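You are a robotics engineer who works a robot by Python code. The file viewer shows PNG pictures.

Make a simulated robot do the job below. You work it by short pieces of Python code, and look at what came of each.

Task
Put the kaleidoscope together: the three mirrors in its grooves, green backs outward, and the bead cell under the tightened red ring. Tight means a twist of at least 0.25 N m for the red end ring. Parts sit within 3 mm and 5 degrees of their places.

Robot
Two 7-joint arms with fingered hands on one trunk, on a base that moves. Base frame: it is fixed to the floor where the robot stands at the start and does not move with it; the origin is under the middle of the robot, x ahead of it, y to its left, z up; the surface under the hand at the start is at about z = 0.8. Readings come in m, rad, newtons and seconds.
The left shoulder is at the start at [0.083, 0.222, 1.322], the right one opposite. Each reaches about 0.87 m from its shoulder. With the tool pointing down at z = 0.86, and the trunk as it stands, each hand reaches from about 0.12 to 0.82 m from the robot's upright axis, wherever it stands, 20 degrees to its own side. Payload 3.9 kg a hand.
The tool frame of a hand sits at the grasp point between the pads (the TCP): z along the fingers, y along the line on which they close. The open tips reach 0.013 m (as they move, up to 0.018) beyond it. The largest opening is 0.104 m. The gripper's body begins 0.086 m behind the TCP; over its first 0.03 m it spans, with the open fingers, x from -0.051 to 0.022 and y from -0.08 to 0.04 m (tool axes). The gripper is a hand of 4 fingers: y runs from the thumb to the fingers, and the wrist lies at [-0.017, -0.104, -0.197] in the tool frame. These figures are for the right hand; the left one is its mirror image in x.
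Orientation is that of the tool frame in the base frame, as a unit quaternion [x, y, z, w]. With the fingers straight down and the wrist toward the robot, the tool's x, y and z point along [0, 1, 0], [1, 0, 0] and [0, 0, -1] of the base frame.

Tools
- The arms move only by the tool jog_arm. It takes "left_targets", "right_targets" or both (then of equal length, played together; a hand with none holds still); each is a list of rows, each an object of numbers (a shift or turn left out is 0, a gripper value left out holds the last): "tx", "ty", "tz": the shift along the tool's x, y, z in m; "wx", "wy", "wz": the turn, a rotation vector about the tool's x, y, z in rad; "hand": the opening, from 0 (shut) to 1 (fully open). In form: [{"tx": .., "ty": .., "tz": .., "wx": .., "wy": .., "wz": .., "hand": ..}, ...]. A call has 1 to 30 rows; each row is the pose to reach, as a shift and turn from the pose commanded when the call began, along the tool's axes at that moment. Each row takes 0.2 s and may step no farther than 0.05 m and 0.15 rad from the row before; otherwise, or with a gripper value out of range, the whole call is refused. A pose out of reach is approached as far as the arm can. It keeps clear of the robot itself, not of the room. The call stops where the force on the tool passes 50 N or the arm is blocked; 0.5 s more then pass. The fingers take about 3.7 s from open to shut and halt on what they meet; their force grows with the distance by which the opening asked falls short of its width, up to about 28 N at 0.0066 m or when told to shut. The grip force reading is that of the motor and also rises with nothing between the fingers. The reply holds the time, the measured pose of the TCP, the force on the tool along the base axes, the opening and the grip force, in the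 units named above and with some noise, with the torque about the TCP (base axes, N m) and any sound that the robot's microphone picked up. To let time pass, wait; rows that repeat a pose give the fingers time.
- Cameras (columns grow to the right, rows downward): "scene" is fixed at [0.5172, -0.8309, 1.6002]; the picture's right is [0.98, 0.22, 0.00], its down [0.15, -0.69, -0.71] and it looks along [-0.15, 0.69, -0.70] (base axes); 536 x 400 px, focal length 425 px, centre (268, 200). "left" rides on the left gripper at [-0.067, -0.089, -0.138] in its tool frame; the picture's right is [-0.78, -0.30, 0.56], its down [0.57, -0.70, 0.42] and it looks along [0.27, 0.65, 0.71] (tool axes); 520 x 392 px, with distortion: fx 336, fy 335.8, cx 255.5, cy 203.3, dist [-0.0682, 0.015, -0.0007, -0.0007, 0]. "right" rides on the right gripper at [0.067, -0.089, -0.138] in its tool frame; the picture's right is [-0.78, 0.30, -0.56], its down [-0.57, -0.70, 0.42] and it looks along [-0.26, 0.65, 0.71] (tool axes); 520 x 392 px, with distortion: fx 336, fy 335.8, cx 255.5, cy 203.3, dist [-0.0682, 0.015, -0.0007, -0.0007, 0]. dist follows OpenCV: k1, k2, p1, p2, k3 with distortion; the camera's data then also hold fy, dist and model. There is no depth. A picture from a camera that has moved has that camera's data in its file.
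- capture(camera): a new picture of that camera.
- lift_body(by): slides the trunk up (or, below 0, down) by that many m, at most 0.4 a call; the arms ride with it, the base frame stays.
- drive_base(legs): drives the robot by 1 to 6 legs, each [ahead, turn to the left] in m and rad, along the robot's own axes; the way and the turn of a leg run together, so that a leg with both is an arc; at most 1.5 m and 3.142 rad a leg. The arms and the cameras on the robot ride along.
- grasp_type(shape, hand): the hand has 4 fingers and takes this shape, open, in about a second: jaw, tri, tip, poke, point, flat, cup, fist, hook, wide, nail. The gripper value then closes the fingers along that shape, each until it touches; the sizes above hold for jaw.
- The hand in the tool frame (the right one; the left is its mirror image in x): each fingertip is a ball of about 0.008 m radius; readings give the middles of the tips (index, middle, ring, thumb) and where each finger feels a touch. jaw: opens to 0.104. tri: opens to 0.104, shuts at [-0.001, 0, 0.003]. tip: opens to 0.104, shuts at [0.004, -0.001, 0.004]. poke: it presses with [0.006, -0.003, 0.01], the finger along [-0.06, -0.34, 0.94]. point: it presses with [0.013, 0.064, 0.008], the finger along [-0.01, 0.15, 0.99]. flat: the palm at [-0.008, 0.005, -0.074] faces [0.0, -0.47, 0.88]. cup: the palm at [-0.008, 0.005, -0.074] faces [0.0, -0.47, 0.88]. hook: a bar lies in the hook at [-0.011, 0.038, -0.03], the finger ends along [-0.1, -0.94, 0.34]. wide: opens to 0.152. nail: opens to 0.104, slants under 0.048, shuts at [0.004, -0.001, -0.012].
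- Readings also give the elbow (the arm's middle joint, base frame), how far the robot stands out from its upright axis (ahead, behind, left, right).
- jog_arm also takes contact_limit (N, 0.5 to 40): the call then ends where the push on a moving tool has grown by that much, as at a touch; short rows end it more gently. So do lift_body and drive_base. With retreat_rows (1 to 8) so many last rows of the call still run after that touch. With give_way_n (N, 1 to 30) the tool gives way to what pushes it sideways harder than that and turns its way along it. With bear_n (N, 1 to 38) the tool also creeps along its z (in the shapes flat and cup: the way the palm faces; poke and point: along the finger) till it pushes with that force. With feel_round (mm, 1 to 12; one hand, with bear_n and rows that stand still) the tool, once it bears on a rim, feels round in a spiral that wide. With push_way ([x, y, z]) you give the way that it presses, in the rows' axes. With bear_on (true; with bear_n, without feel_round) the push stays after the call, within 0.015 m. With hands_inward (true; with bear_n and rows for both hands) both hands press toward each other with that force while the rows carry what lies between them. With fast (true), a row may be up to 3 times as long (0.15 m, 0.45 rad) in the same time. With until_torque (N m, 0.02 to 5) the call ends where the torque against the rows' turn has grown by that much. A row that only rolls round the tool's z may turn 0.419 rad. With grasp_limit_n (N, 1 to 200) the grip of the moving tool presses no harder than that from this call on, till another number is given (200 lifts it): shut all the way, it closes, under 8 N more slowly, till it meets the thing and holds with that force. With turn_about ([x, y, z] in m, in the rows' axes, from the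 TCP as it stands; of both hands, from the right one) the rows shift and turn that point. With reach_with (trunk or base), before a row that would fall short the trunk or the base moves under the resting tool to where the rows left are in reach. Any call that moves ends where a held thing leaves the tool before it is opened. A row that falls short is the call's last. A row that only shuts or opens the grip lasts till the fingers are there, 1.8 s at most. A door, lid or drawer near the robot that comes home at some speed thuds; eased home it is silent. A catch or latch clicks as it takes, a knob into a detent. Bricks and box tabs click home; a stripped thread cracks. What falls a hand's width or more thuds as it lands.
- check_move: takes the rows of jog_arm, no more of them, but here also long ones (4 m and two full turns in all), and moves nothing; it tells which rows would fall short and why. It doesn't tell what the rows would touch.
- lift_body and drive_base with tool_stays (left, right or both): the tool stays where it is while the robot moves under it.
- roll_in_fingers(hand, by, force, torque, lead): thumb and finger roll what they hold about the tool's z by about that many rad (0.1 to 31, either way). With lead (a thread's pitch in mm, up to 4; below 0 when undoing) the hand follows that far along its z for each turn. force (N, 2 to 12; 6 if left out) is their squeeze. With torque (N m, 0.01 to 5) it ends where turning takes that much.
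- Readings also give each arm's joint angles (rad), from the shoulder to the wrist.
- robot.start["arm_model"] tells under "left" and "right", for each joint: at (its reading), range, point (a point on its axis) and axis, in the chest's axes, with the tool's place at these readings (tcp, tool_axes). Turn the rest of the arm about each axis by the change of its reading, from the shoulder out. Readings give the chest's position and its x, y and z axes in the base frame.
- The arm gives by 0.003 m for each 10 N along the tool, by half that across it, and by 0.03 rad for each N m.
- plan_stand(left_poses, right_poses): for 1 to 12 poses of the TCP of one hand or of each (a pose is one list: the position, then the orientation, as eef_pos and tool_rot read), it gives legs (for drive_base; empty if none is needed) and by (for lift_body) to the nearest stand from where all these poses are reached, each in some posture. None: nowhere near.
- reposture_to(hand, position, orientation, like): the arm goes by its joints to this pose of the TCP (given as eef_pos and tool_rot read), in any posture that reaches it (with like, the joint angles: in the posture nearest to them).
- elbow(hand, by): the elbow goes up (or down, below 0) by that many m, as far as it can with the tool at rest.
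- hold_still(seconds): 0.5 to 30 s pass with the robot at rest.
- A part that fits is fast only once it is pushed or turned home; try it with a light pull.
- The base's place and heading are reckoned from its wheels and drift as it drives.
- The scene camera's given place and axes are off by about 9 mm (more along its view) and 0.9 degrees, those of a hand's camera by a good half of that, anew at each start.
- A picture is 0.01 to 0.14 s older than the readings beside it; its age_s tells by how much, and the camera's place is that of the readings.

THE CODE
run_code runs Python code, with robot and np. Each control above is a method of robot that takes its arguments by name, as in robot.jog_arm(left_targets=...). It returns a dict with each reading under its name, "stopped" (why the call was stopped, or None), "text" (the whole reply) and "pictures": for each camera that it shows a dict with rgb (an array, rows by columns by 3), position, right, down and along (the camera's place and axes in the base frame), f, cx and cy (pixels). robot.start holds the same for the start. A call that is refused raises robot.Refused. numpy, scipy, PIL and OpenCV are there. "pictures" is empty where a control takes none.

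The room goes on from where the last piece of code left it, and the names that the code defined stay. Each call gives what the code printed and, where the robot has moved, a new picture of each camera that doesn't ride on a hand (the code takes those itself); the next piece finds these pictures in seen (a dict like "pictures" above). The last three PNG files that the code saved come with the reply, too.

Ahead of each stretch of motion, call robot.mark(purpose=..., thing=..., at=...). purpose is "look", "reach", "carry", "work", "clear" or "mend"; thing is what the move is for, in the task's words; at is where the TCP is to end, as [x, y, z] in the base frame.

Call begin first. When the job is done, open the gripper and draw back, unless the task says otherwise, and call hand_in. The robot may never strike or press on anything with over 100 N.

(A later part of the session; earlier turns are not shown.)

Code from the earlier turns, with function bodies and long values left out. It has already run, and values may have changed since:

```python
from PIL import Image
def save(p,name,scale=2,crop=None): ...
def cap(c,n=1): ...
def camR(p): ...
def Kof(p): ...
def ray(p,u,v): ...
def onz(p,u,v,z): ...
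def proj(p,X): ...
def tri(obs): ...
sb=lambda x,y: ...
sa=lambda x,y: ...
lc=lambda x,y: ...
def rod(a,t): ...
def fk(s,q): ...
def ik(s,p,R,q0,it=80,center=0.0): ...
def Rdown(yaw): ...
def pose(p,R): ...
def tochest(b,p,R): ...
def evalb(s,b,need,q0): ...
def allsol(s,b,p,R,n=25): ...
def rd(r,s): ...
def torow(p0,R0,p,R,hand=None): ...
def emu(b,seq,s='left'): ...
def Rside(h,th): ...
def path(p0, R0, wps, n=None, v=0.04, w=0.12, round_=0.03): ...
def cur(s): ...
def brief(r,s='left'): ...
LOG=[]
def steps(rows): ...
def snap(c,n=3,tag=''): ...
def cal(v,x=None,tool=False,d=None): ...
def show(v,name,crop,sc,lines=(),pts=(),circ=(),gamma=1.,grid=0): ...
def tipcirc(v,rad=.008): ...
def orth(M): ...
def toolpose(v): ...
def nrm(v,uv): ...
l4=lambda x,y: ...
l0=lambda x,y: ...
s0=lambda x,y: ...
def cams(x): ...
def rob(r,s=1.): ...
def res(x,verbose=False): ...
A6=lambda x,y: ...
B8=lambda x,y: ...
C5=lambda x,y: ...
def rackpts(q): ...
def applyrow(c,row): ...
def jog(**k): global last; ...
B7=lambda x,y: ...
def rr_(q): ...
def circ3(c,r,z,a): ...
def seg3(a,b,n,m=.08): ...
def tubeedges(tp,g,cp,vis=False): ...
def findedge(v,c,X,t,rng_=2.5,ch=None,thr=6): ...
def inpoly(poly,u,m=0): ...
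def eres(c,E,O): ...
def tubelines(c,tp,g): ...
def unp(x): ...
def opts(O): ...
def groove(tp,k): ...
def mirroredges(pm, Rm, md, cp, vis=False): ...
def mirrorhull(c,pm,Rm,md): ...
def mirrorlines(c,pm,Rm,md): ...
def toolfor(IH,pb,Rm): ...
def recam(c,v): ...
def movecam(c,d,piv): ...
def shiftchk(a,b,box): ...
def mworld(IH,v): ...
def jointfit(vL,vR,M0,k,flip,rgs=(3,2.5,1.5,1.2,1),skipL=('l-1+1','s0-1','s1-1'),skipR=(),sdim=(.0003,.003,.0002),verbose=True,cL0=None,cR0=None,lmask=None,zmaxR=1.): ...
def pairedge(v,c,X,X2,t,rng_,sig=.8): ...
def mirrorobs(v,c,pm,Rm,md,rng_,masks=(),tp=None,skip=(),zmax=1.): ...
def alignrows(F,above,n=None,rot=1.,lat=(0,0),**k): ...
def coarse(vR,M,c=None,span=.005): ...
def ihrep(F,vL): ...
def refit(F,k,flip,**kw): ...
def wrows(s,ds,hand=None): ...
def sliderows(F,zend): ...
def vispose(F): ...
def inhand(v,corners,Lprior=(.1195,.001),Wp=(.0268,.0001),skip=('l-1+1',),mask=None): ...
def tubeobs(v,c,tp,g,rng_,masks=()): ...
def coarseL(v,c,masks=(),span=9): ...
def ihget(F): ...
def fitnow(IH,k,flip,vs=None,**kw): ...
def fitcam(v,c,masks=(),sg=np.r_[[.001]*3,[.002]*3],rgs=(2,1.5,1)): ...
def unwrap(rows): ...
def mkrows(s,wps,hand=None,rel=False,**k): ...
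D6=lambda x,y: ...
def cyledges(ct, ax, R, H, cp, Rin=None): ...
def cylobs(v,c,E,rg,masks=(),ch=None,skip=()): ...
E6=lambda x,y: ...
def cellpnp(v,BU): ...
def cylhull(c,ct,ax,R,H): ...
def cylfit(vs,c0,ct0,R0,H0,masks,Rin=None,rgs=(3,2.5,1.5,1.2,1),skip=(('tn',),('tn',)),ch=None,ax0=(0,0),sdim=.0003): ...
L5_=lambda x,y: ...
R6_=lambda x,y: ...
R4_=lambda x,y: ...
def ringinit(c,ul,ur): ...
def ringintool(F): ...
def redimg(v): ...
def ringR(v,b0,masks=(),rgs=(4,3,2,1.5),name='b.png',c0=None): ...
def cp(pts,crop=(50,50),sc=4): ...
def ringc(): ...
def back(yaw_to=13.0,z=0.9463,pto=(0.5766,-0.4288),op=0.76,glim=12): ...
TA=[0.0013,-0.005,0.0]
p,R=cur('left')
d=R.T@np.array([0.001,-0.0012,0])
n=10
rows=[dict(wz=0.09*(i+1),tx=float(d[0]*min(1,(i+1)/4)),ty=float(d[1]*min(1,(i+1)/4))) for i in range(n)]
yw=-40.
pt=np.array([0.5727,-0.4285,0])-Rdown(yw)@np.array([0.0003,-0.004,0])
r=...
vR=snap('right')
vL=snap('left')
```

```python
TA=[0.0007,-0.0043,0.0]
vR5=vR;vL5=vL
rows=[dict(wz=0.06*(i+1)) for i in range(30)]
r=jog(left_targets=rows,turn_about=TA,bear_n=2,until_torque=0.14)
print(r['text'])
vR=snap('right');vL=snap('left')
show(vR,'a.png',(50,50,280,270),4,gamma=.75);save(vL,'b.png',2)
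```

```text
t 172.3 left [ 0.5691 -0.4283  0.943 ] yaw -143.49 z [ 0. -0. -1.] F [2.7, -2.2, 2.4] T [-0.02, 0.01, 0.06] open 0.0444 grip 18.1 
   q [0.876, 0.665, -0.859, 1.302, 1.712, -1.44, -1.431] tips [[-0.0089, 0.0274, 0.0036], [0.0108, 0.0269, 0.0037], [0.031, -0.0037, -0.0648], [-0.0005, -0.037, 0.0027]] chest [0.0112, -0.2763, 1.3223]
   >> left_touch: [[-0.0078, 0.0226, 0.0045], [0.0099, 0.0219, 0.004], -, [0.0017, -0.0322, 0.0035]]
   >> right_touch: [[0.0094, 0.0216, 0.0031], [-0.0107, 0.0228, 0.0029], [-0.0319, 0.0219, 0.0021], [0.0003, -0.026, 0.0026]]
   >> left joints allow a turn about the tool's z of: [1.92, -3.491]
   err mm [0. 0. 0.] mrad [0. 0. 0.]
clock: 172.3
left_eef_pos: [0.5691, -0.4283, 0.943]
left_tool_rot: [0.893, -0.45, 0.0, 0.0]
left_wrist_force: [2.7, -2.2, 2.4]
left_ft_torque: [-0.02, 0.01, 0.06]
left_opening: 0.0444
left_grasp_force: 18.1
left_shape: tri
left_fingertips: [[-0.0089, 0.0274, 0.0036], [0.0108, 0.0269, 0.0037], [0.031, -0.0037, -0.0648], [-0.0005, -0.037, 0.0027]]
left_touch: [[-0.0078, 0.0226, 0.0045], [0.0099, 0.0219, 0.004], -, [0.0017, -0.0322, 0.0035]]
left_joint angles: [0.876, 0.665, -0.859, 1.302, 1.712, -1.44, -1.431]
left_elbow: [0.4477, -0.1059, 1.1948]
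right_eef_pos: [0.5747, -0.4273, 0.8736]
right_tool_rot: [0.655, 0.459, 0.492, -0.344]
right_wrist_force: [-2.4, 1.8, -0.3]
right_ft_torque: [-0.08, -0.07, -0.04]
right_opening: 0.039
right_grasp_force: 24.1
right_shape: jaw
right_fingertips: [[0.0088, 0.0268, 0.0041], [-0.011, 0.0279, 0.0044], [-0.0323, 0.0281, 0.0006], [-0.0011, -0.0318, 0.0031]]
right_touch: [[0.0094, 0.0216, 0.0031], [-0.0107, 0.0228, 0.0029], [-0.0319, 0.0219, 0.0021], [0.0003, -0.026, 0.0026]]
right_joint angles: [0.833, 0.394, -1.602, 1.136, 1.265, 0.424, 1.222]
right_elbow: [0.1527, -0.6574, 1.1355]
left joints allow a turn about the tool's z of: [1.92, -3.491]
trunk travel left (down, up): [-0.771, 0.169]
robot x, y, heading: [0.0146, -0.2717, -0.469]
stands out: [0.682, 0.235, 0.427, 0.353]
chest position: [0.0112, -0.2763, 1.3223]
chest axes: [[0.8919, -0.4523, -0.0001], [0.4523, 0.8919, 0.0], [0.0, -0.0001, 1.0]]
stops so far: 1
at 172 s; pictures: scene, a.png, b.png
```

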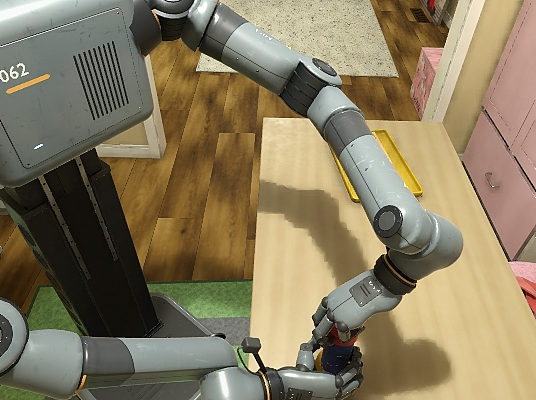

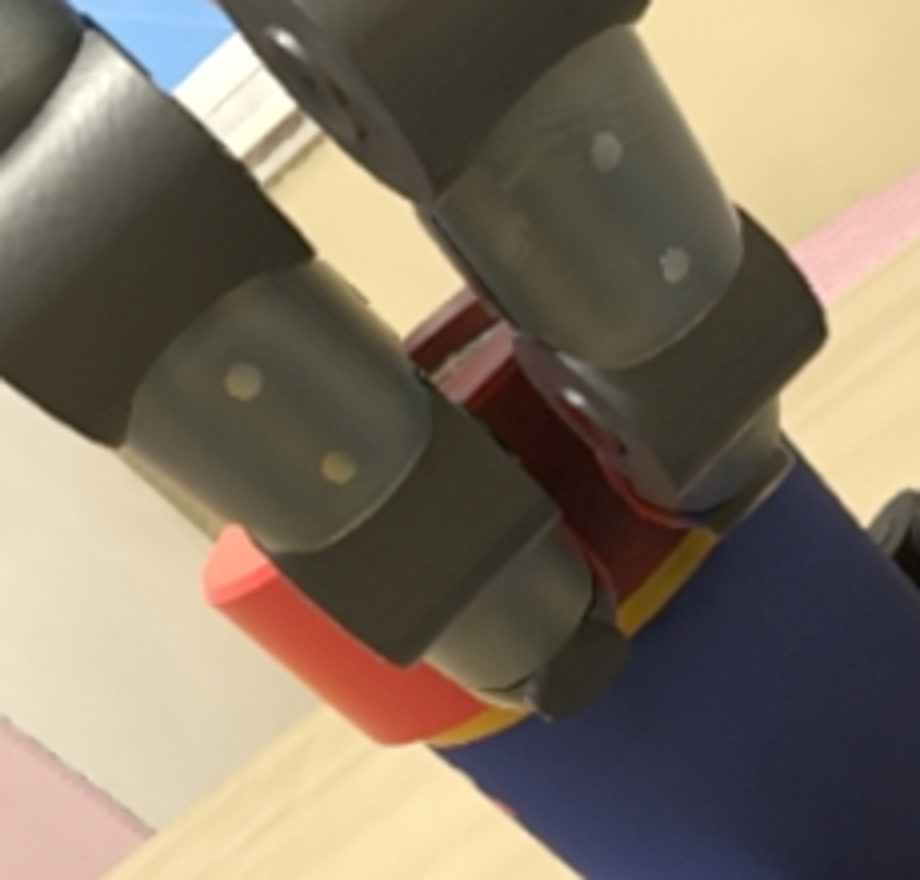

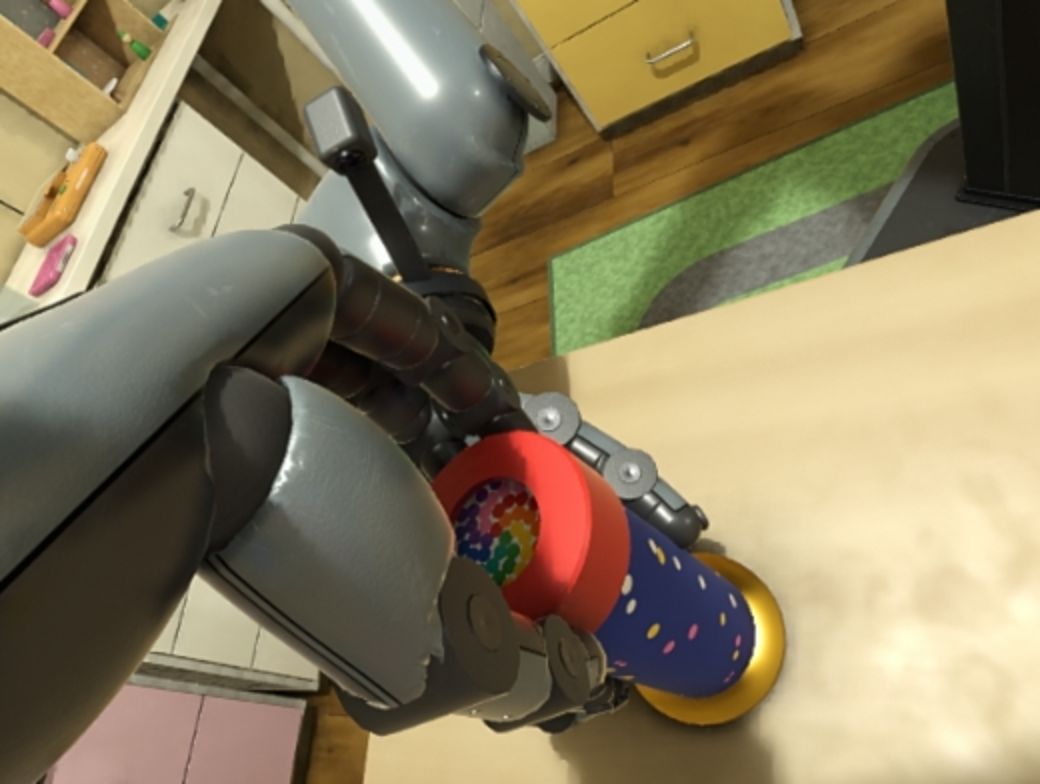

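```python
p,R=cur('left');d=R.T@np.array([0.0012,-0.001,0])
n=22
rows=[dict(wz=0.055*(i+1),tx=float(d[0]*min(1,(i+1)/4)),ty=float(d[1]*min(1,(i+1)/4))) for i in range(n)]
r=jog(left_targets=rows,turn_about=TA,bear_n=2,until_torque=0.12)
print(r['text'])
vR=snap('right');vL=snap('left')
show(vR,'a.png',(50,50,280,270),4,gamma=.75);save(vL,'b.png',2)
```

```text
t 175.7 left [ 0.5699 -0.428   0.9427] yaw 176.27 z [-0.003 -0.006 -1.   ] F [-0.3, -0.6, 0.9] T [0.0, 0.02, 0.09] open 0.044 grip 18.0 
   q [1.066, 0.445, -0.967, 0.951, 1.672, -1.806, -2.08] tips [[-0.0089, 0.0274, 0.0036], [0.0107, 0.0261, 0.0038], [0.031, -0.0037, -0.0648], [0.0, -0.0367, 0.0035]] chest [0.0114, -0.2762, 1.3222]
   >> left_touch: [[-0.0078, 0.0219, 0.0034], [0.0102, 0.0218, 0.0036], -, [-0.0002, -0.0321, 0.0032]]
   >> right_touch: [[0.0094, 0.0228, 0.0035], [-0.0108, 0.0226, 0.0018], [-0.0312, 0.0219, 0.0018], [-0.0001, -0.026, 0.0019]]
   >> left joints allow a turn about the tool's z of: [1.222, -4.189]
   >> stopped in row 14 (left hand): the torque grew by the amount asked; the commanded pose is now the measured one
   err mm [0. 0. 0.] mrad [0. 0. 0.]
clock: 175.7
left_eef_pos: [0.5699, -0.428, 0.9427]
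left_tool_rot: [-0.684, 0.73, -0.001, -0.003]
left_wrist_force: [-0.3, -0.6, 0.9]
left_ft_torque: [0.0, 0.02, 0.09]
left_opening: 0.044
left_grasp_force: 18.0
left_shape: tri
left_fingertips: [[-0.0089, 0.0274, 0.0036], [0.0107, 0.0261, 0.0038], [0.031, -0.0037, -0.0648], [0.0, -0.0367, 0.0035]]
left_touch: [[-0.0078, 0.0219, 0.0034], [0.0102, 0.0218, 0.0036], -, [-0.0002, -0.0321, 0.0032]]
left_joint angles: [1.066, 0.445, -0.967, 0.951, 1.672, -1.806, -2.08]
left_elbow: [0.4467, -0.191, 1.2126]
right_eef_pos: [0.575, -0.4276, 0.8736]
right_tool_rot: [0.657, 0.458, 0.493, -0.341]
right_wrist_force: [-0.8, 0.9, -1.2]
right_ft_torque: [-0.04, -0.09, -0.1]
right_opening: 0.0388
right_grasp_force: 23.7
right_shape: jaw
right_fingertips: [[0.0088, 0.0268, 0.0041], [-0.0107, 0.0287, 0.0032], [-0.0323, 0.0281, 0.0006], [0.0011, -0.0318, 0.0034]]
right_touch: [[0.0094, 0.0228, 0.0035], [-0.0108, 0.0226, 0.0018], [-0.0312, 0.0219, 0.0018], [-0.0001, -0.026, 0.0019]]
right_joint angles: [0.826, 0.396, -1.592, 1.141, 1.271, 0.419, 1.204]
right_elbow: [0.1545, -0.6637, 1.1351]
left joints allow a turn about the tool's z of: [1.222, -4.189]
trunk travel left (down, up): [-0.771, 0.169]
robot x, y, heading: [0.0146, -0.2717, -0.469]
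stands out: [0.727, 0.235, 0.351, 0.354]
chest position: [0.0114, -0.2762, 1.3222]
chest axes: [[0.8918, -0.4523, -0.0002], [0.4523, 0.8918, -0.0001], [0.0002, 0.0, 1.0]]
stops so far: 1
stopped in row 14 (left hand): the torque grew by the amount asked; the commanded pose is now the measured one
at 176 s; pictures: scene, a.png, b.png
```

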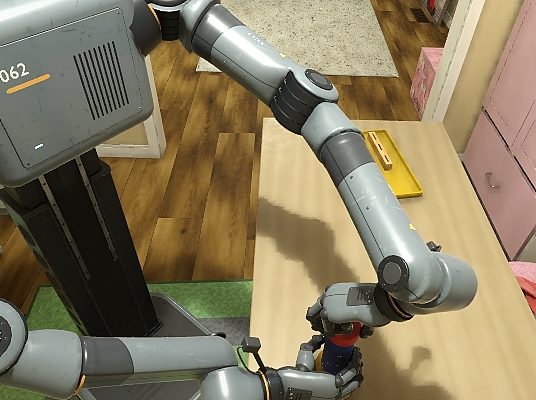

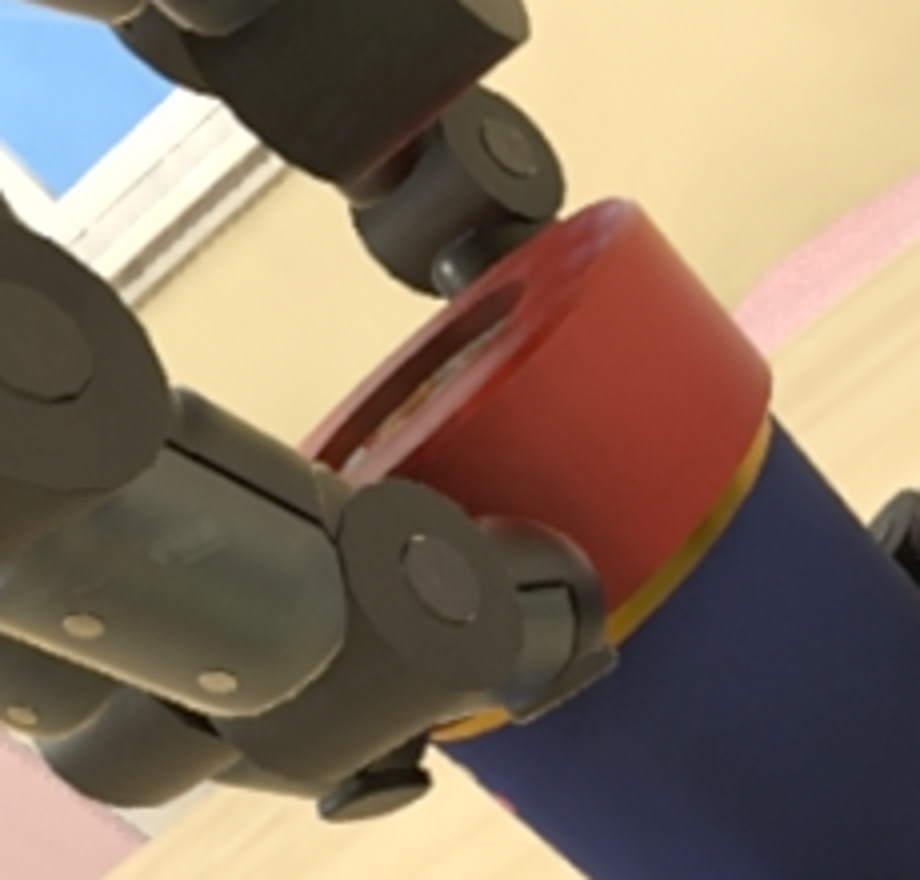

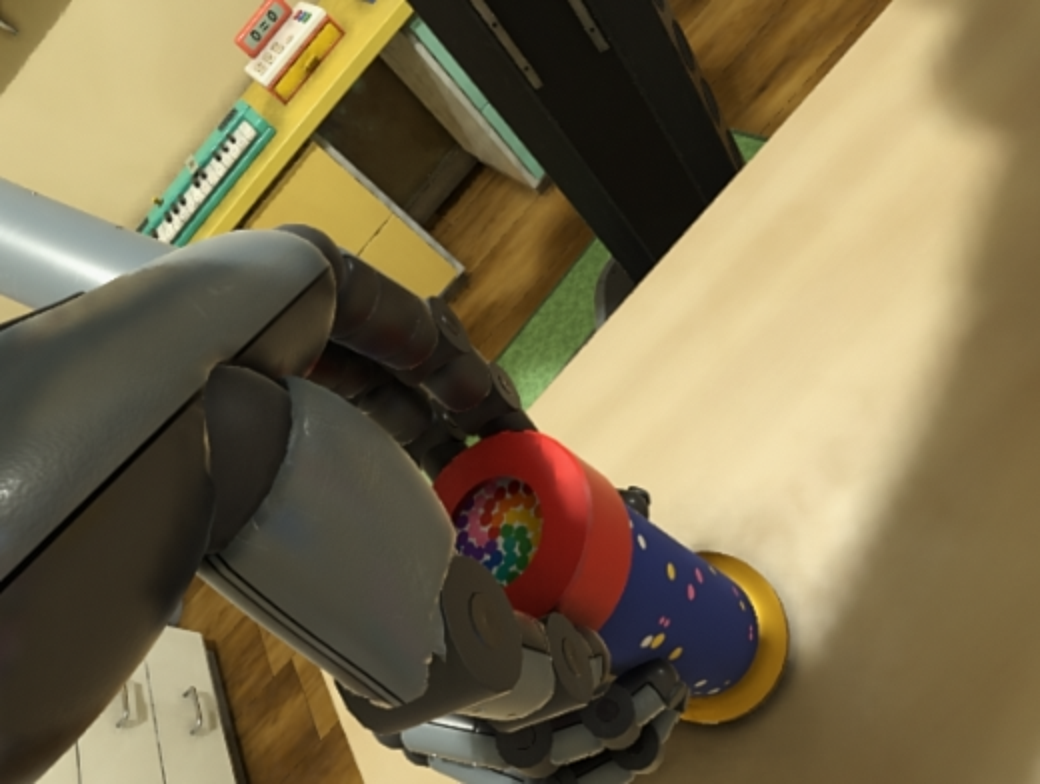

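```python
vR6=vR;vL6=vL;r6=r
n=30
rows=[dict(wz=0.02*(i+1)) for i in range(n)]
r=jog(left_targets=rows,turn_about=TA,until_torque=0.27)
print(r['text'])
vR=snap('right');vL=snap('left')
save(vR,'a.png',2);save(vL,'b.png',2)
```

```text
t 179.6 left [ 0.5693 -0.4256  0.9435] yaw 169.13 z [-0.002 -0.007 -1.   ] F [1.6, -0.1, 0.5] T [0.0, -0.01, 0.3] open 0.0437 grip 18.3 
   q [1.089, 0.414, -0.995, 0.911, 1.646, -1.852, -2.194] tips [[-0.0089, 0.0274, 0.0036], [0.0109, 0.0275, 0.0043], [0.031, -0.0037, -0.0648], [0.0001, -0.0375, 0.0028]] chest [0.0112, -0.2762, 1.3223]
   >> left_touch: [[-0.008, 0.0224, 0.0031], [0.0097, 0.022, 0.004], -, [0.0009, -0.032, 0.0028]]
   >> right_touch: [[0.0085, 0.022, 0.0029], [-0.0111, 0.0232, 0.0034], [-0.0309, 0.0214, 0.001], [0.0002, -0.0267, 0.0036]]
   >> left joints allow a turn about the tool's z of: [1.047, -4.363]
   >> stopped in row 8 (left hand): the torque grew by the amount asked; the commanded pose is now the measured one
   err mm [0. 0. 0.] mrad [0. 0. 0.]
clock: 179.6
left_eef_pos: [0.5693, -0.4256, 0.9435]
left_tool_rot: [-0.637, 0.771, -0.002, -0.003]
left_wrist_force: [1.6, -0.1, 0.5]
left_ft_torque: [0.0, -0.01, 0.3]
left_opening: 0.0437
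left_grasp_force: 18.3
left_shape: tri
left_fingertips: [[-0.0089, 0.0274, 0.0036], [0.0109, 0.0275, 0.0043], [0.031, -0.0037, -0.0648], [0.0001, -0.0375, 0.0028]]
left_touch: [[-0.008, 0.0224, 0.0031], [0.0097, 0.022, 0.004], -, [0.0009, -0.032, 0.0028]]
left_joint angles: [1.089, 0.414, -0.995, 0.911, 1.646, -1.852, -2.194]
left_elbow: [0.447, -0.2008, 1.2176]
right_eef_pos: [0.5752, -0.4275, 0.8735]
right_tool_rot: [0.661, 0.454, 0.495, -0.335]
right_wrist_force: [-0.2, 0.7, 1.0]
right_ft_torque: [-0.05, -0.05, -0.26]
right_opening: 0.0377
right_grasp_force: 24.0
right_shape: jaw
right_fingertips: [[0.0088, 0.0268, 0.0041], [-0.011, 0.0273, 0.0042], [-0.0323, 0.0281, 0.0006], [0.0011, -0.0318, 0.0034]]
right_touch: [[0.0085, 0.022, 0.0029], [-0.0111, 0.0232, 0.0034], [-0.0309, 0.0214, 0.001], [0.0002, -0.0267, 0.0036]]
right_joint angles: [0.808, 0.398, -1.56, 1.154, 1.288, 0.401, 1.161]
right_elbow: [0.1484, -0.6573, 1.1318]
left joints allow a turn about the tool's z of: [1.047, -4.363]
trunk travel left (down, up): [-0.771, 0.169]
robot x, y, heading: [0.0146, -0.2717, -0.469]
stands out: [0.729, 0.235, 0.34, 0.354]
chest position: [0.0112, -0.2762, 1.3223]
chest axes: [[0.8918, -0.4523, 0.0001], [0.4523, 0.8918, -0.0001], [0.0, 0.0001, 1.0]]
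stops so far: 1
stopped in row 8 (left hand): the torque grew by the amount asked; the commanded pose is now the measured one
at 180 s; pictures: scene, a.png, b.png
```

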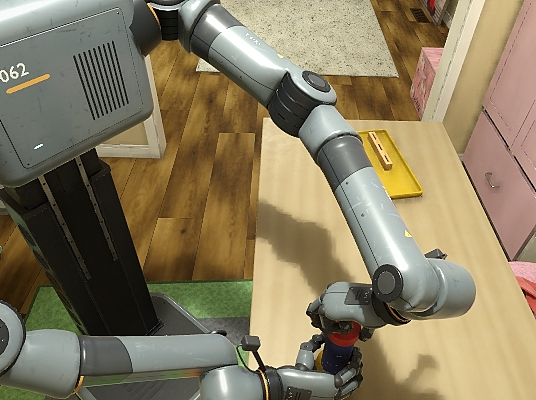

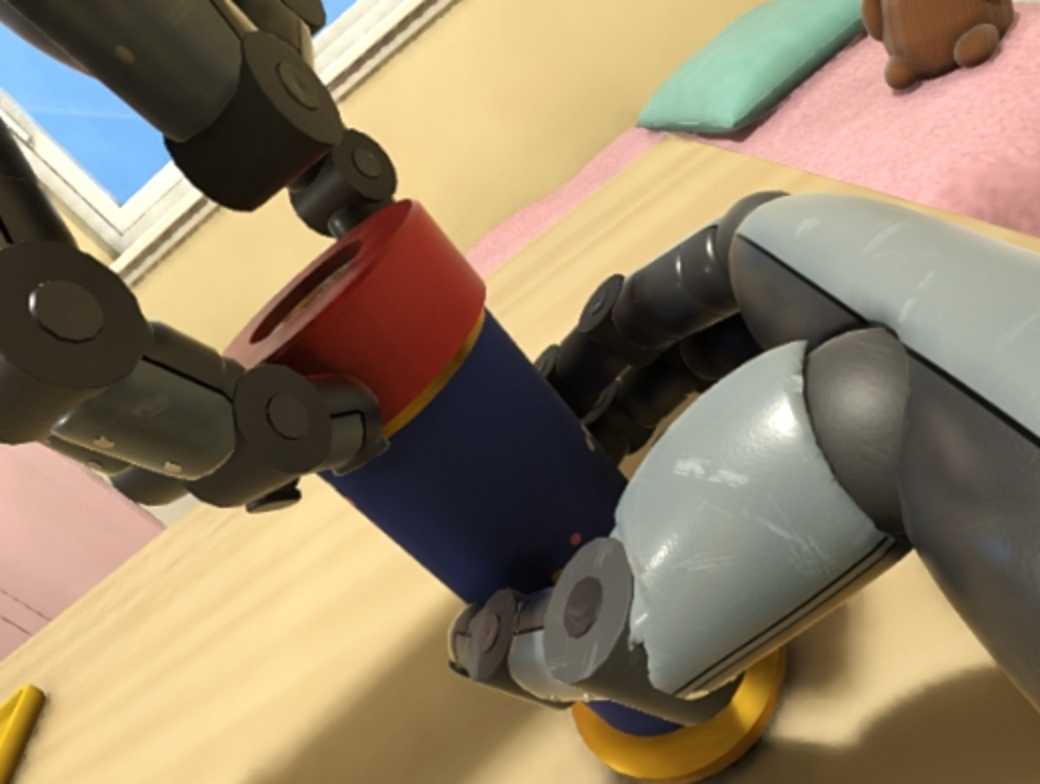

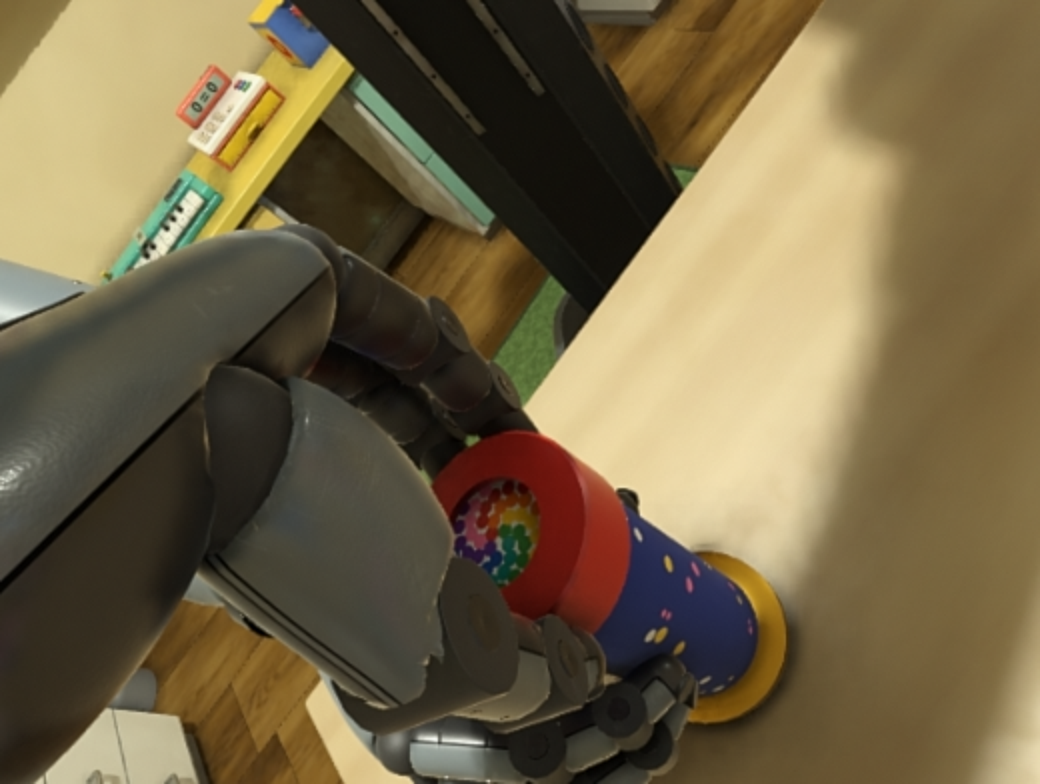

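```python
T=[]
for i in range(6):
    c=robot.capture(camera='right')
    if i==0: print(c['text'][:600]); print(list(c.keys()))
    if 'left_ft_torque' in c: T.append([c['left_ft_torque'][2],c['right_ft_torque'][2]])
print(T)
print([ (l.get('clock'), [x for x in l['text'].split('\n') if 'sound' in x or 'heard' in x or 'crack' in x or 'click' in x]) for l in LOG[-14:]])
a=show(vL6,None,(210,205,400,370),5);b=show(vL,None,(210,205,400,370),5)
a.save('a.png');b.save('b.png')
show(vR,'c.png',(90,80,280,270),5,gamma=.75)
```

```text
taken
['stopped', 'text', 'taken', 'pictures']
[]
[(125.2, []), (129.2, []), (133.9, []), (136.6, []), (143.1, []), (147.5, []), (150.4, []), (156.9, []), (159.4, []), (163.3, []), (165.8, []), (172.3, []), (175.7, []), (179.6, [])]
at 180 s; pictures: a.png, b.png, c.png
```

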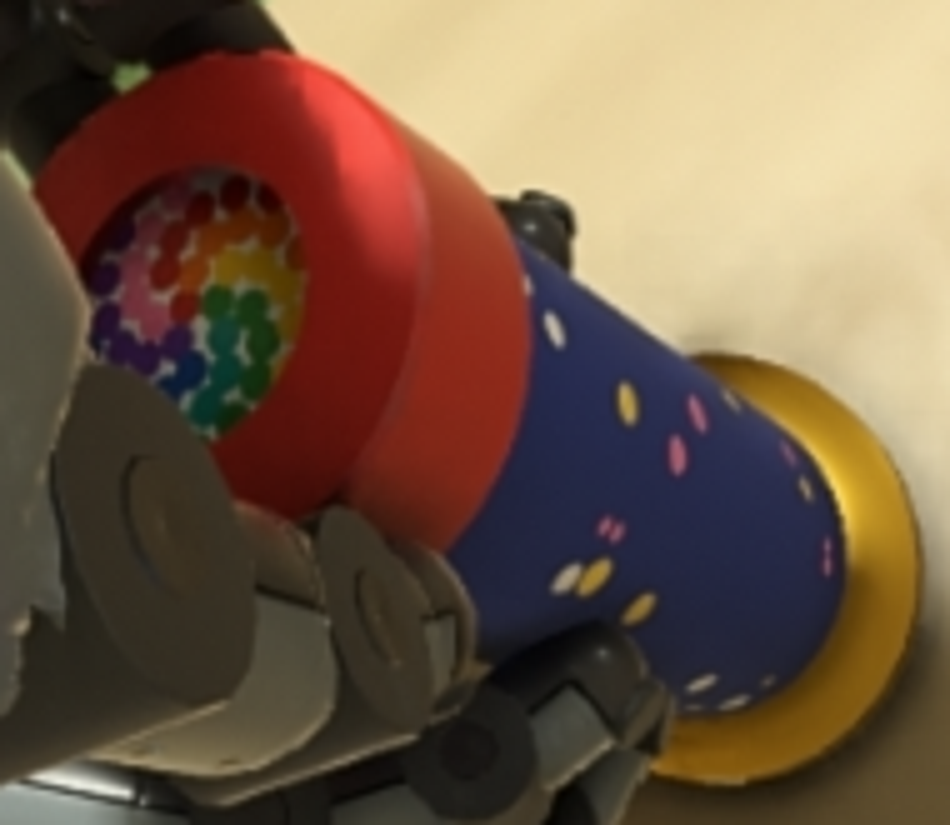

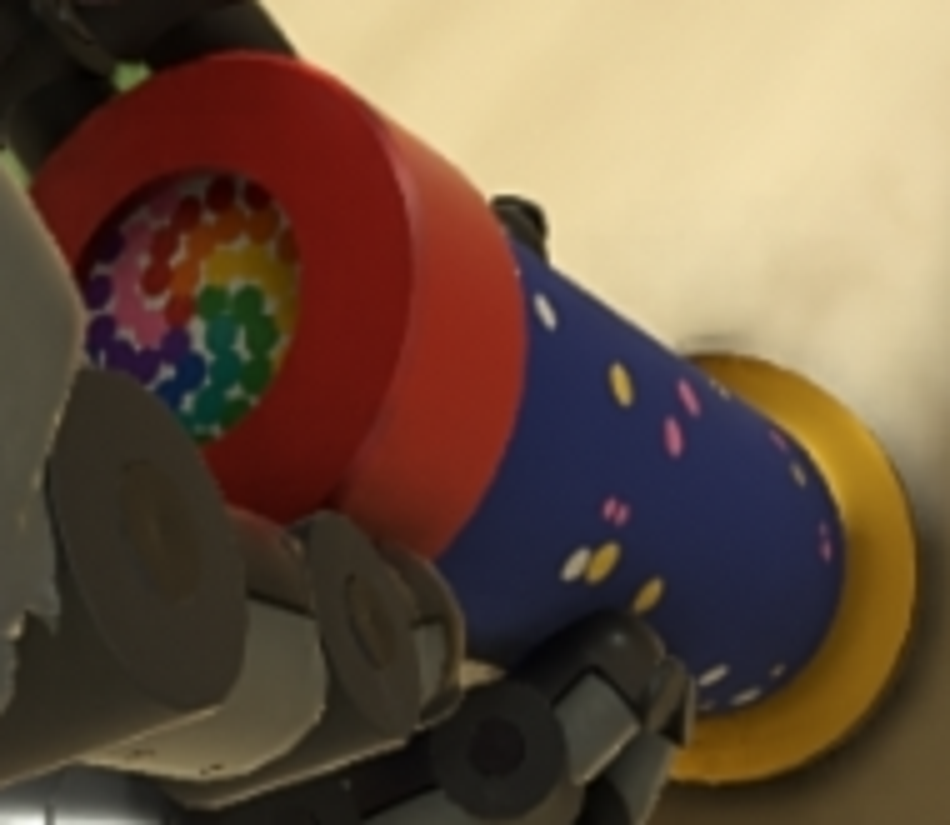

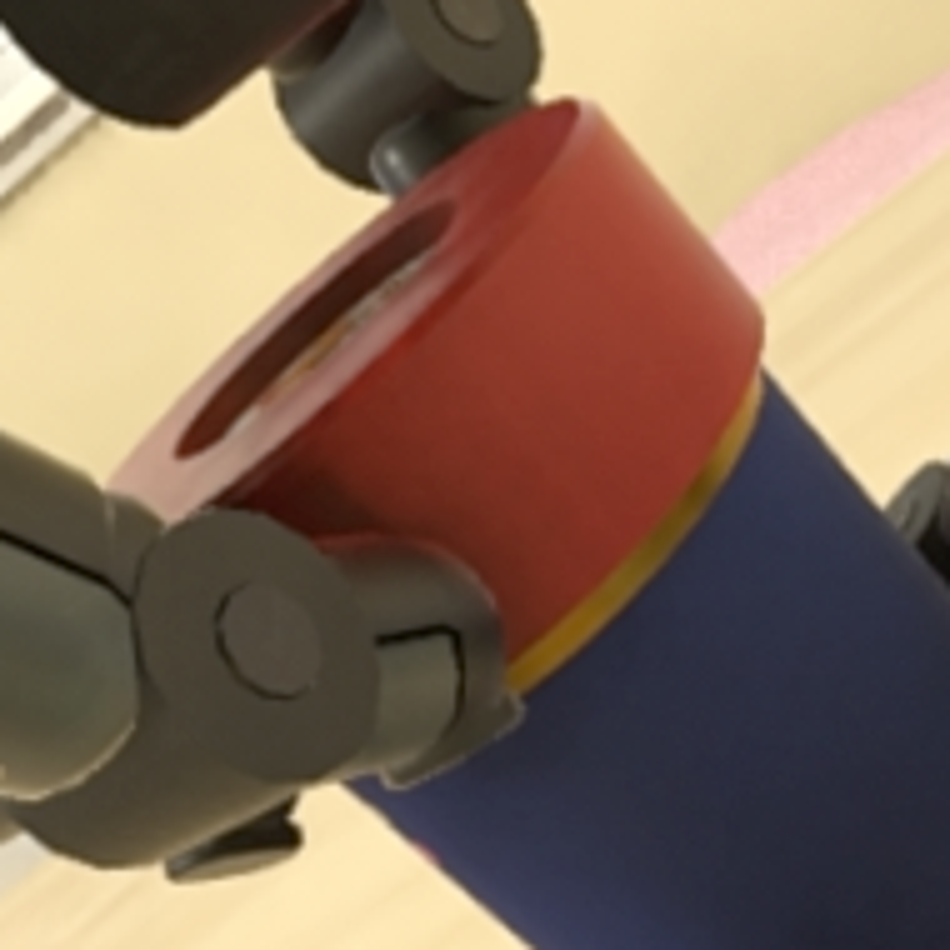

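```python
pl,Rl=cur('left');pr,Rr=cur('right')
fw=np.array([np.cos(np.radians(70)),np.sin(np.radians(70)),0])
dl=[(0,0,.006),(0,0,.016),(0,0,.03),(0,0,.046),(-.002,.004,.062),(-.005,.012,.076),(-.01,.024,.087),(-.016,.038,.095),(-.023,.053,.1),(-.03,.068,.104),(-.037,.083,.107),(-.043,.096,.109),(-.048,.107,.11),(-.052,.116,.11),(-.055,.122,.11),(-.057,.126,.11),(-.058,.128,.11)]
sr=[0]*9+[.006,.018,.036,.058,.082,.104,.12,.128]
ur=[0]*9+[.001,.004,.009,.016,.025,.034,.041,.045]
dr=[-fw*s+np.array([0,0,u]) for s,u in zip(sr,ur)]
c=robot.check_move(left_targets=wrows('left',dl,0.8),right_targets=wrows('right',dr,0.85));print(c['text'])
```

```text
every row is in reach
left fingertips at the last pose, as now bent (base frame): [[0.489, -0.284, 1.049], [0.485, -0.304, 1.049], [0.512, -0.328, 1.118], [0.55, -0.306, 1.05]]
right fingertips at the last pose, as now bent (base frame): [[0.56, -0.553, 0.926], [0.559, -0.558, 0.907], [0.556, -0.568, 0.888], [0.504, -0.535, 0.918]]
at 180 s; pictures: scene
```

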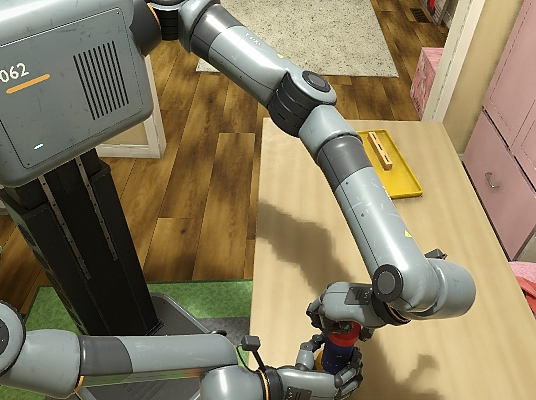

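```python
robot.mark(purpose="clear",thing="red ring",at=[float(x) for x in pl+np.array(dl[-1])])
r=jog(left_targets=[dict(hand=0.8)])
print(r['text'])
if not r['stopped'] and r['left_opening']>0.07:
    pr,Rr=cur('right')
    robot.mark(purpose="clear",thing="kaleidoscope",at=[float(x) for x in pr+dr[-1]])
    r=jog(left_targets=wrows('left',dl,0.8),right_targets=wrows('right',dr,0.85))
    print(r['text'])
vR=snap('right');vL=snap('left');vS=snap('scene')
save(vR,'a.png',2);save(vL,'b.png',2);save(vS,'c.png',2)
```

```text
t 181.3 left [ 0.5693 -0.4259  0.9434] yaw 168.55 z [-0.002 -0.007 -1.   ] F [-0.4, 0.6, 0.2] T [0.01, 0.0, 0.01] open 0.0844 grip 0.0 
   q [1.091, 0.412, -0.997, 0.911, 1.644, -1.855, -2.201] tips [[-0.0111, 0.0487, 0.004], [0.0112, 0.0494, 0.0034], [0.0292, -0.0067, -0.0535], [-0.0002, -0.0505, 0.0037]] chest [0.0115, -0.2764, 1.3223]
   >> left_mean force: [0.17, -0.06, 0.17]
   >> right_mean force: [-0.6, 0.36, 0.18]
   >> right_touch: [[0.0092, 0.0232, 0.0034], [-0.0106, 0.0231, 0.0034], [-0.0308, 0.0229, 0.0015], [-0.0002, -0.0265, 0.0025]]
   >> left joints allow a turn about the tool's z of: [1.047, -4.363]
   err mm [ 0.  -0.3 -0.1] mrad [ -0.  -0. -10.]
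clock: 181.3
left_eef_pos: [0.5693, -0.4259, 0.9434]
left_tool_rot: [-0.633, 0.774, -0.002, -0.003]
left_wrist_force: [-0.4, 0.6, 0.2]
left_mean force: [0.17, -0.06, 0.17]
left_ft_torque: [0.01, 0.0, 0.01]
left_opening: 0.0844
left_grasp_force: 0.0
left_shape: tri
left_fingertips: [[-0.0111, 0.0487, 0.004], [0.0112, 0.0494, 0.0034], [0.0292, -0.0067, -0.0535], [-0.0002, -0.0505, 0.0037]]
left_joint angles: [1.091, 0.412, -0.997, 0.911, 1.644, -1.855, -2.201]
left_elbow: [0.4486, -0.2002, 1.2162]
right_eef_pos: [0.5751, -0.4277, 0.8737]
right_tool_rot: [0.659, 0.456, 0.494, -0.338]
right_wrist_force: [-0.5, 0.1, -0.1]
right_mean force: [-0.6, 0.36, 0.18]
right_ft_torque: [0.0, 0.03, -0.05]
right_opening: 0.038
right_grasp_force: 24.2
right_shape: jaw
right_fingertips: [[0.0087, 0.0276, 0.0045], [-0.0111, 0.0284, 0.0034], [-0.0323, 0.0281, 0.0006], [0.0005, -0.031, 0.0034]]
right_touch: [[0.0092, 0.0232, 0.0034], [-0.0106, 0.0231, 0.0034], [-0.0308, 0.0229, 0.0015], [-0.0002, -0.0265, 0.0025]]
right_joint angles: [0.817, 0.4, -1.574, 1.15, 1.281, 0.407, 1.18]
right_elbow: [0.1508, -0.6583, 1.1352]
left joints allow a turn about the tool's z of: [1.047, -4.363]
trunk travel left (down, up): [-0.771, 0.169]
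robot x, y, heading: [0.0146, -0.2717, -0.469]
stands out: [0.729, 0.235, 0.339, 0.354]
chest position: [0.0115, -0.2764, 1.3223]
chest axes: [[0.8918, -0.4524, -0.0003], [0.4524, 0.8918, 0.0], [0.0002, -0.0001, 1.0]]
stops so far: 1
t 185.3 left [ 0.5133 -0.2979  1.0524] yaw 168.55 z [-0.001 -0.008 -1.   ] F [0.5, 1.4, 0.7] T [0.0, -0.01, -0.04] open 0.0844 grip 0.1 
   q [1.049, 1.11, -1.04, 1.805, 2.047, -1.791, -1.93] tips [[-0.0111, 0.0487, 0.004], [0.0112, 0.0494, 0.0034], [0.0292, -0.0067, -0.0535], [-0.0002, -0.0505, 0.0037]] chest [0.0118, -0.2747, 1.3205]
   >> left joints allow a turn about the tool's z of: [1.396, -2.443]
   >> right joints allow a turn about the tool's z of: [2.269, -0.698]
   err mm [ 3.3  0.3 -1.1] mrad [ -1.6  -1.3 -10. ]
t 185.3 right [ 0.5324 -0.5498  0.9204] yaw -20.85 z [ 0.343  0.896 -0.284] F [-0.2, 0.2, -0.7] T [0.03, 0.01, 0.0] open 0.0911 grip 0.0 
   q [0.894, 0.766, -1.676, 1.389, 1.143, 0.51, 1.419] tips [[0.0116, 0.0512, 0.0041], [-0.0113, 0.0517, 0.0037], [-0.0343, 0.0521, 0.0004], [0.0, -0.0532, 0.0026]] chest [0.0118, -0.2747, 1.3205]
   >> left joints allow a turn about the tool's z of: [1.396, -2.443]
   >> right joints allow a turn about the tool's z of: [2.269, -0.698]
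   err mm [-2.5  0.8  0.5] mrad [ -9.7  -1.8 -14.9]
clock: 185.3
left_eef_pos: [0.5133, -0.2979, 1.0524]
left_tool_rot: [-0.633, 0.774, -0.003, -0.003]
left_wrist_force: [0.5, 1.4, 0.7]
left_ft_torque: [0.0, -0.01, -0.04]
left_opening: 0.0844
left_grasp_force: 0.1
left_shape: tri
left_fingertips: [[-0.0111, 0.0487, 0.004], [0.0112, 0.0494, 0.0034], [0.0292, -0.0067, -0.0535], [-0.0002, -0.0505, 0.0037]]
left_joint angles: [1.049, 1.11, -1.04, 1.805, 2.047, -1.791, -1.93]
left_elbow: [0.4608, -0.0206, 1.2931]
right_eef_pos: [0.5324, -0.5498, 0.9204]
right_tool_rot: [0.659, 0.456, 0.494, -0.338]
right_wrist_force: [-0.2, 0.2, -0.7]
right_ft_torque: [0.03, 0.01, 0.0]
right_opening: 0.0911
right_grasp_force: 0.0
right_shape: jaw
right_fingertips: [[0.0116, 0.0512, 0.0041], [-0.0113, 0.0517, 0.0037], [-0.0343, 0.0521, 0.0004], [0.0, -0.0532, 0.0026]]
right_joint angles: [0.894, 0.766, -1.676, 1.389, 1.143, 0.51, 1.419]
right_elbow: [0.1102, -0.7405, 1.1923]
left joints allow a turn about the tool's z of: [1.396, -2.443]
right joints allow a turn about the tool's z of: [2.269, -0.698]
trunk travel left (down, up): [-0.771, 0.169]
robot x, y, heading: [0.0146, -0.2717, -0.469]
stands out: [0.668, 0.235, 0.501, 0.449]
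chest position: [0.0118, -0.2747, 1.3205]
chest axes: [[0.8919, -0.4523, -0.0001], [0.4523, 0.8919, 0.0], [0.0001, -0.0001, 1.0]]
stops so far: 1
at 185 s; pictures: scene, a.png, b.png, c.png
```

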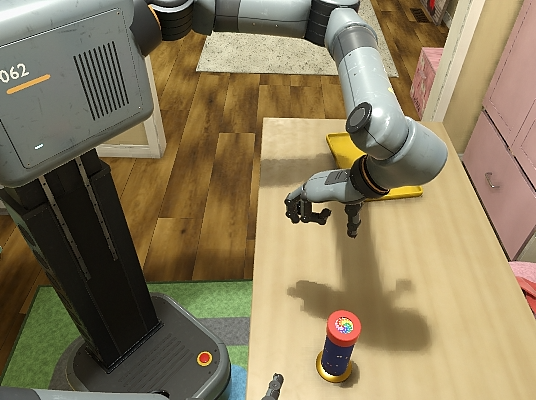

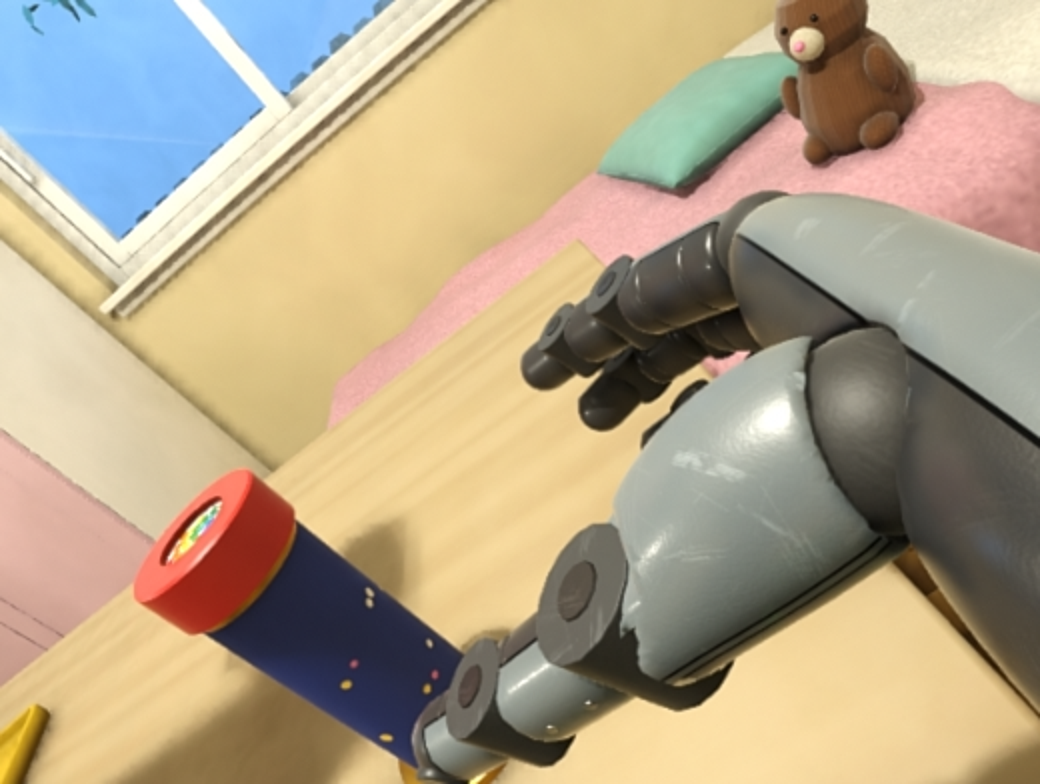

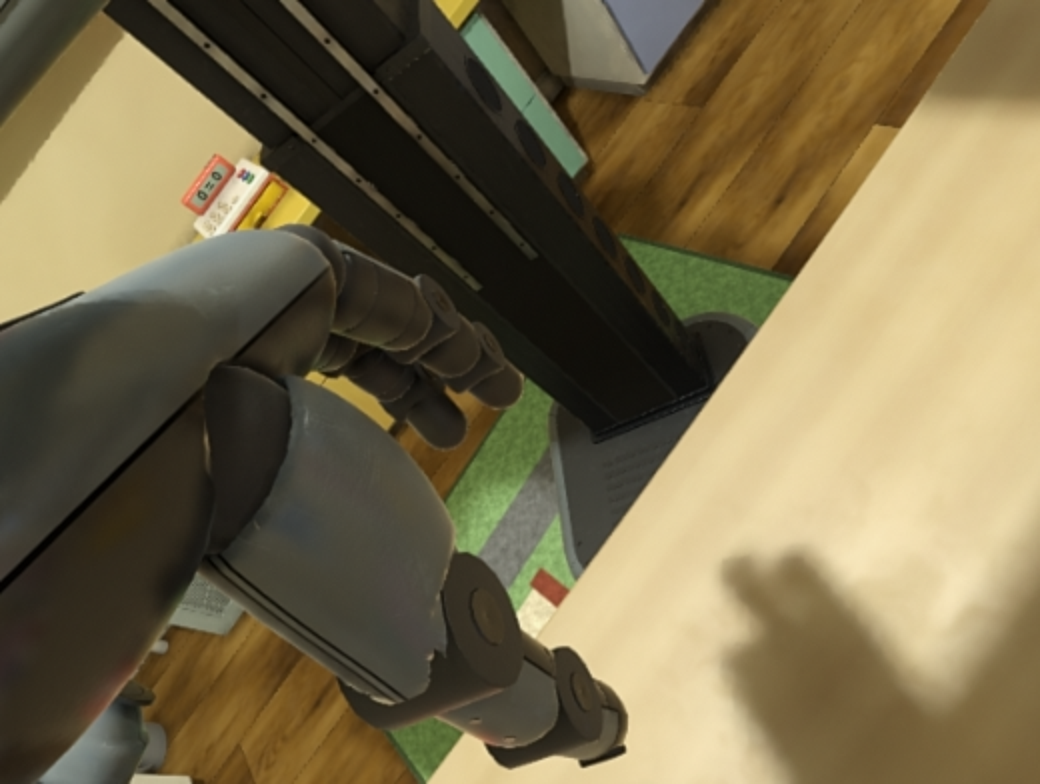

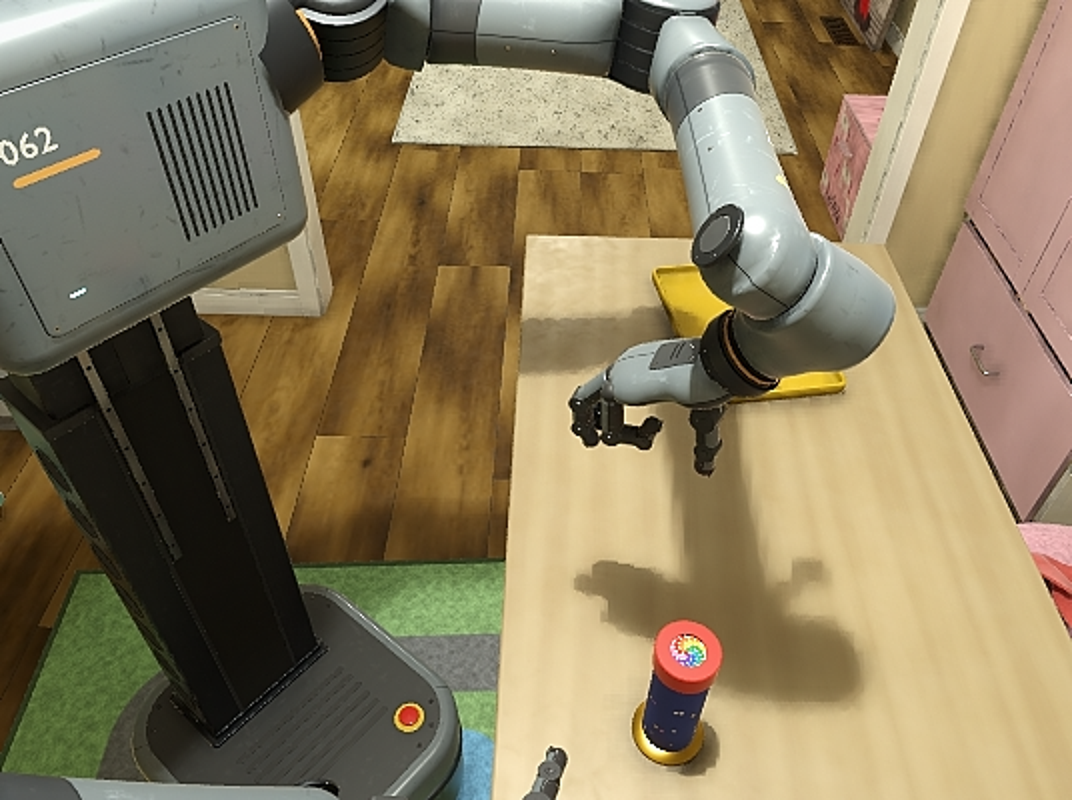

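```python
s0=robot.start['pictures']['scene']['rgb']
Image.fromarray(np.hstack([s0,vS['rgb'].astype(np.uint8)])).resize((1608,600),Image.BICUBIC).save('a.png')
show(vR,'b.png',(55,222,245,392),5,gamma=.8)
show(vS,'c.png',(300,300,380,392),9)
```

```text
at 185 s; pictures: a.png, b.png, c.png
```

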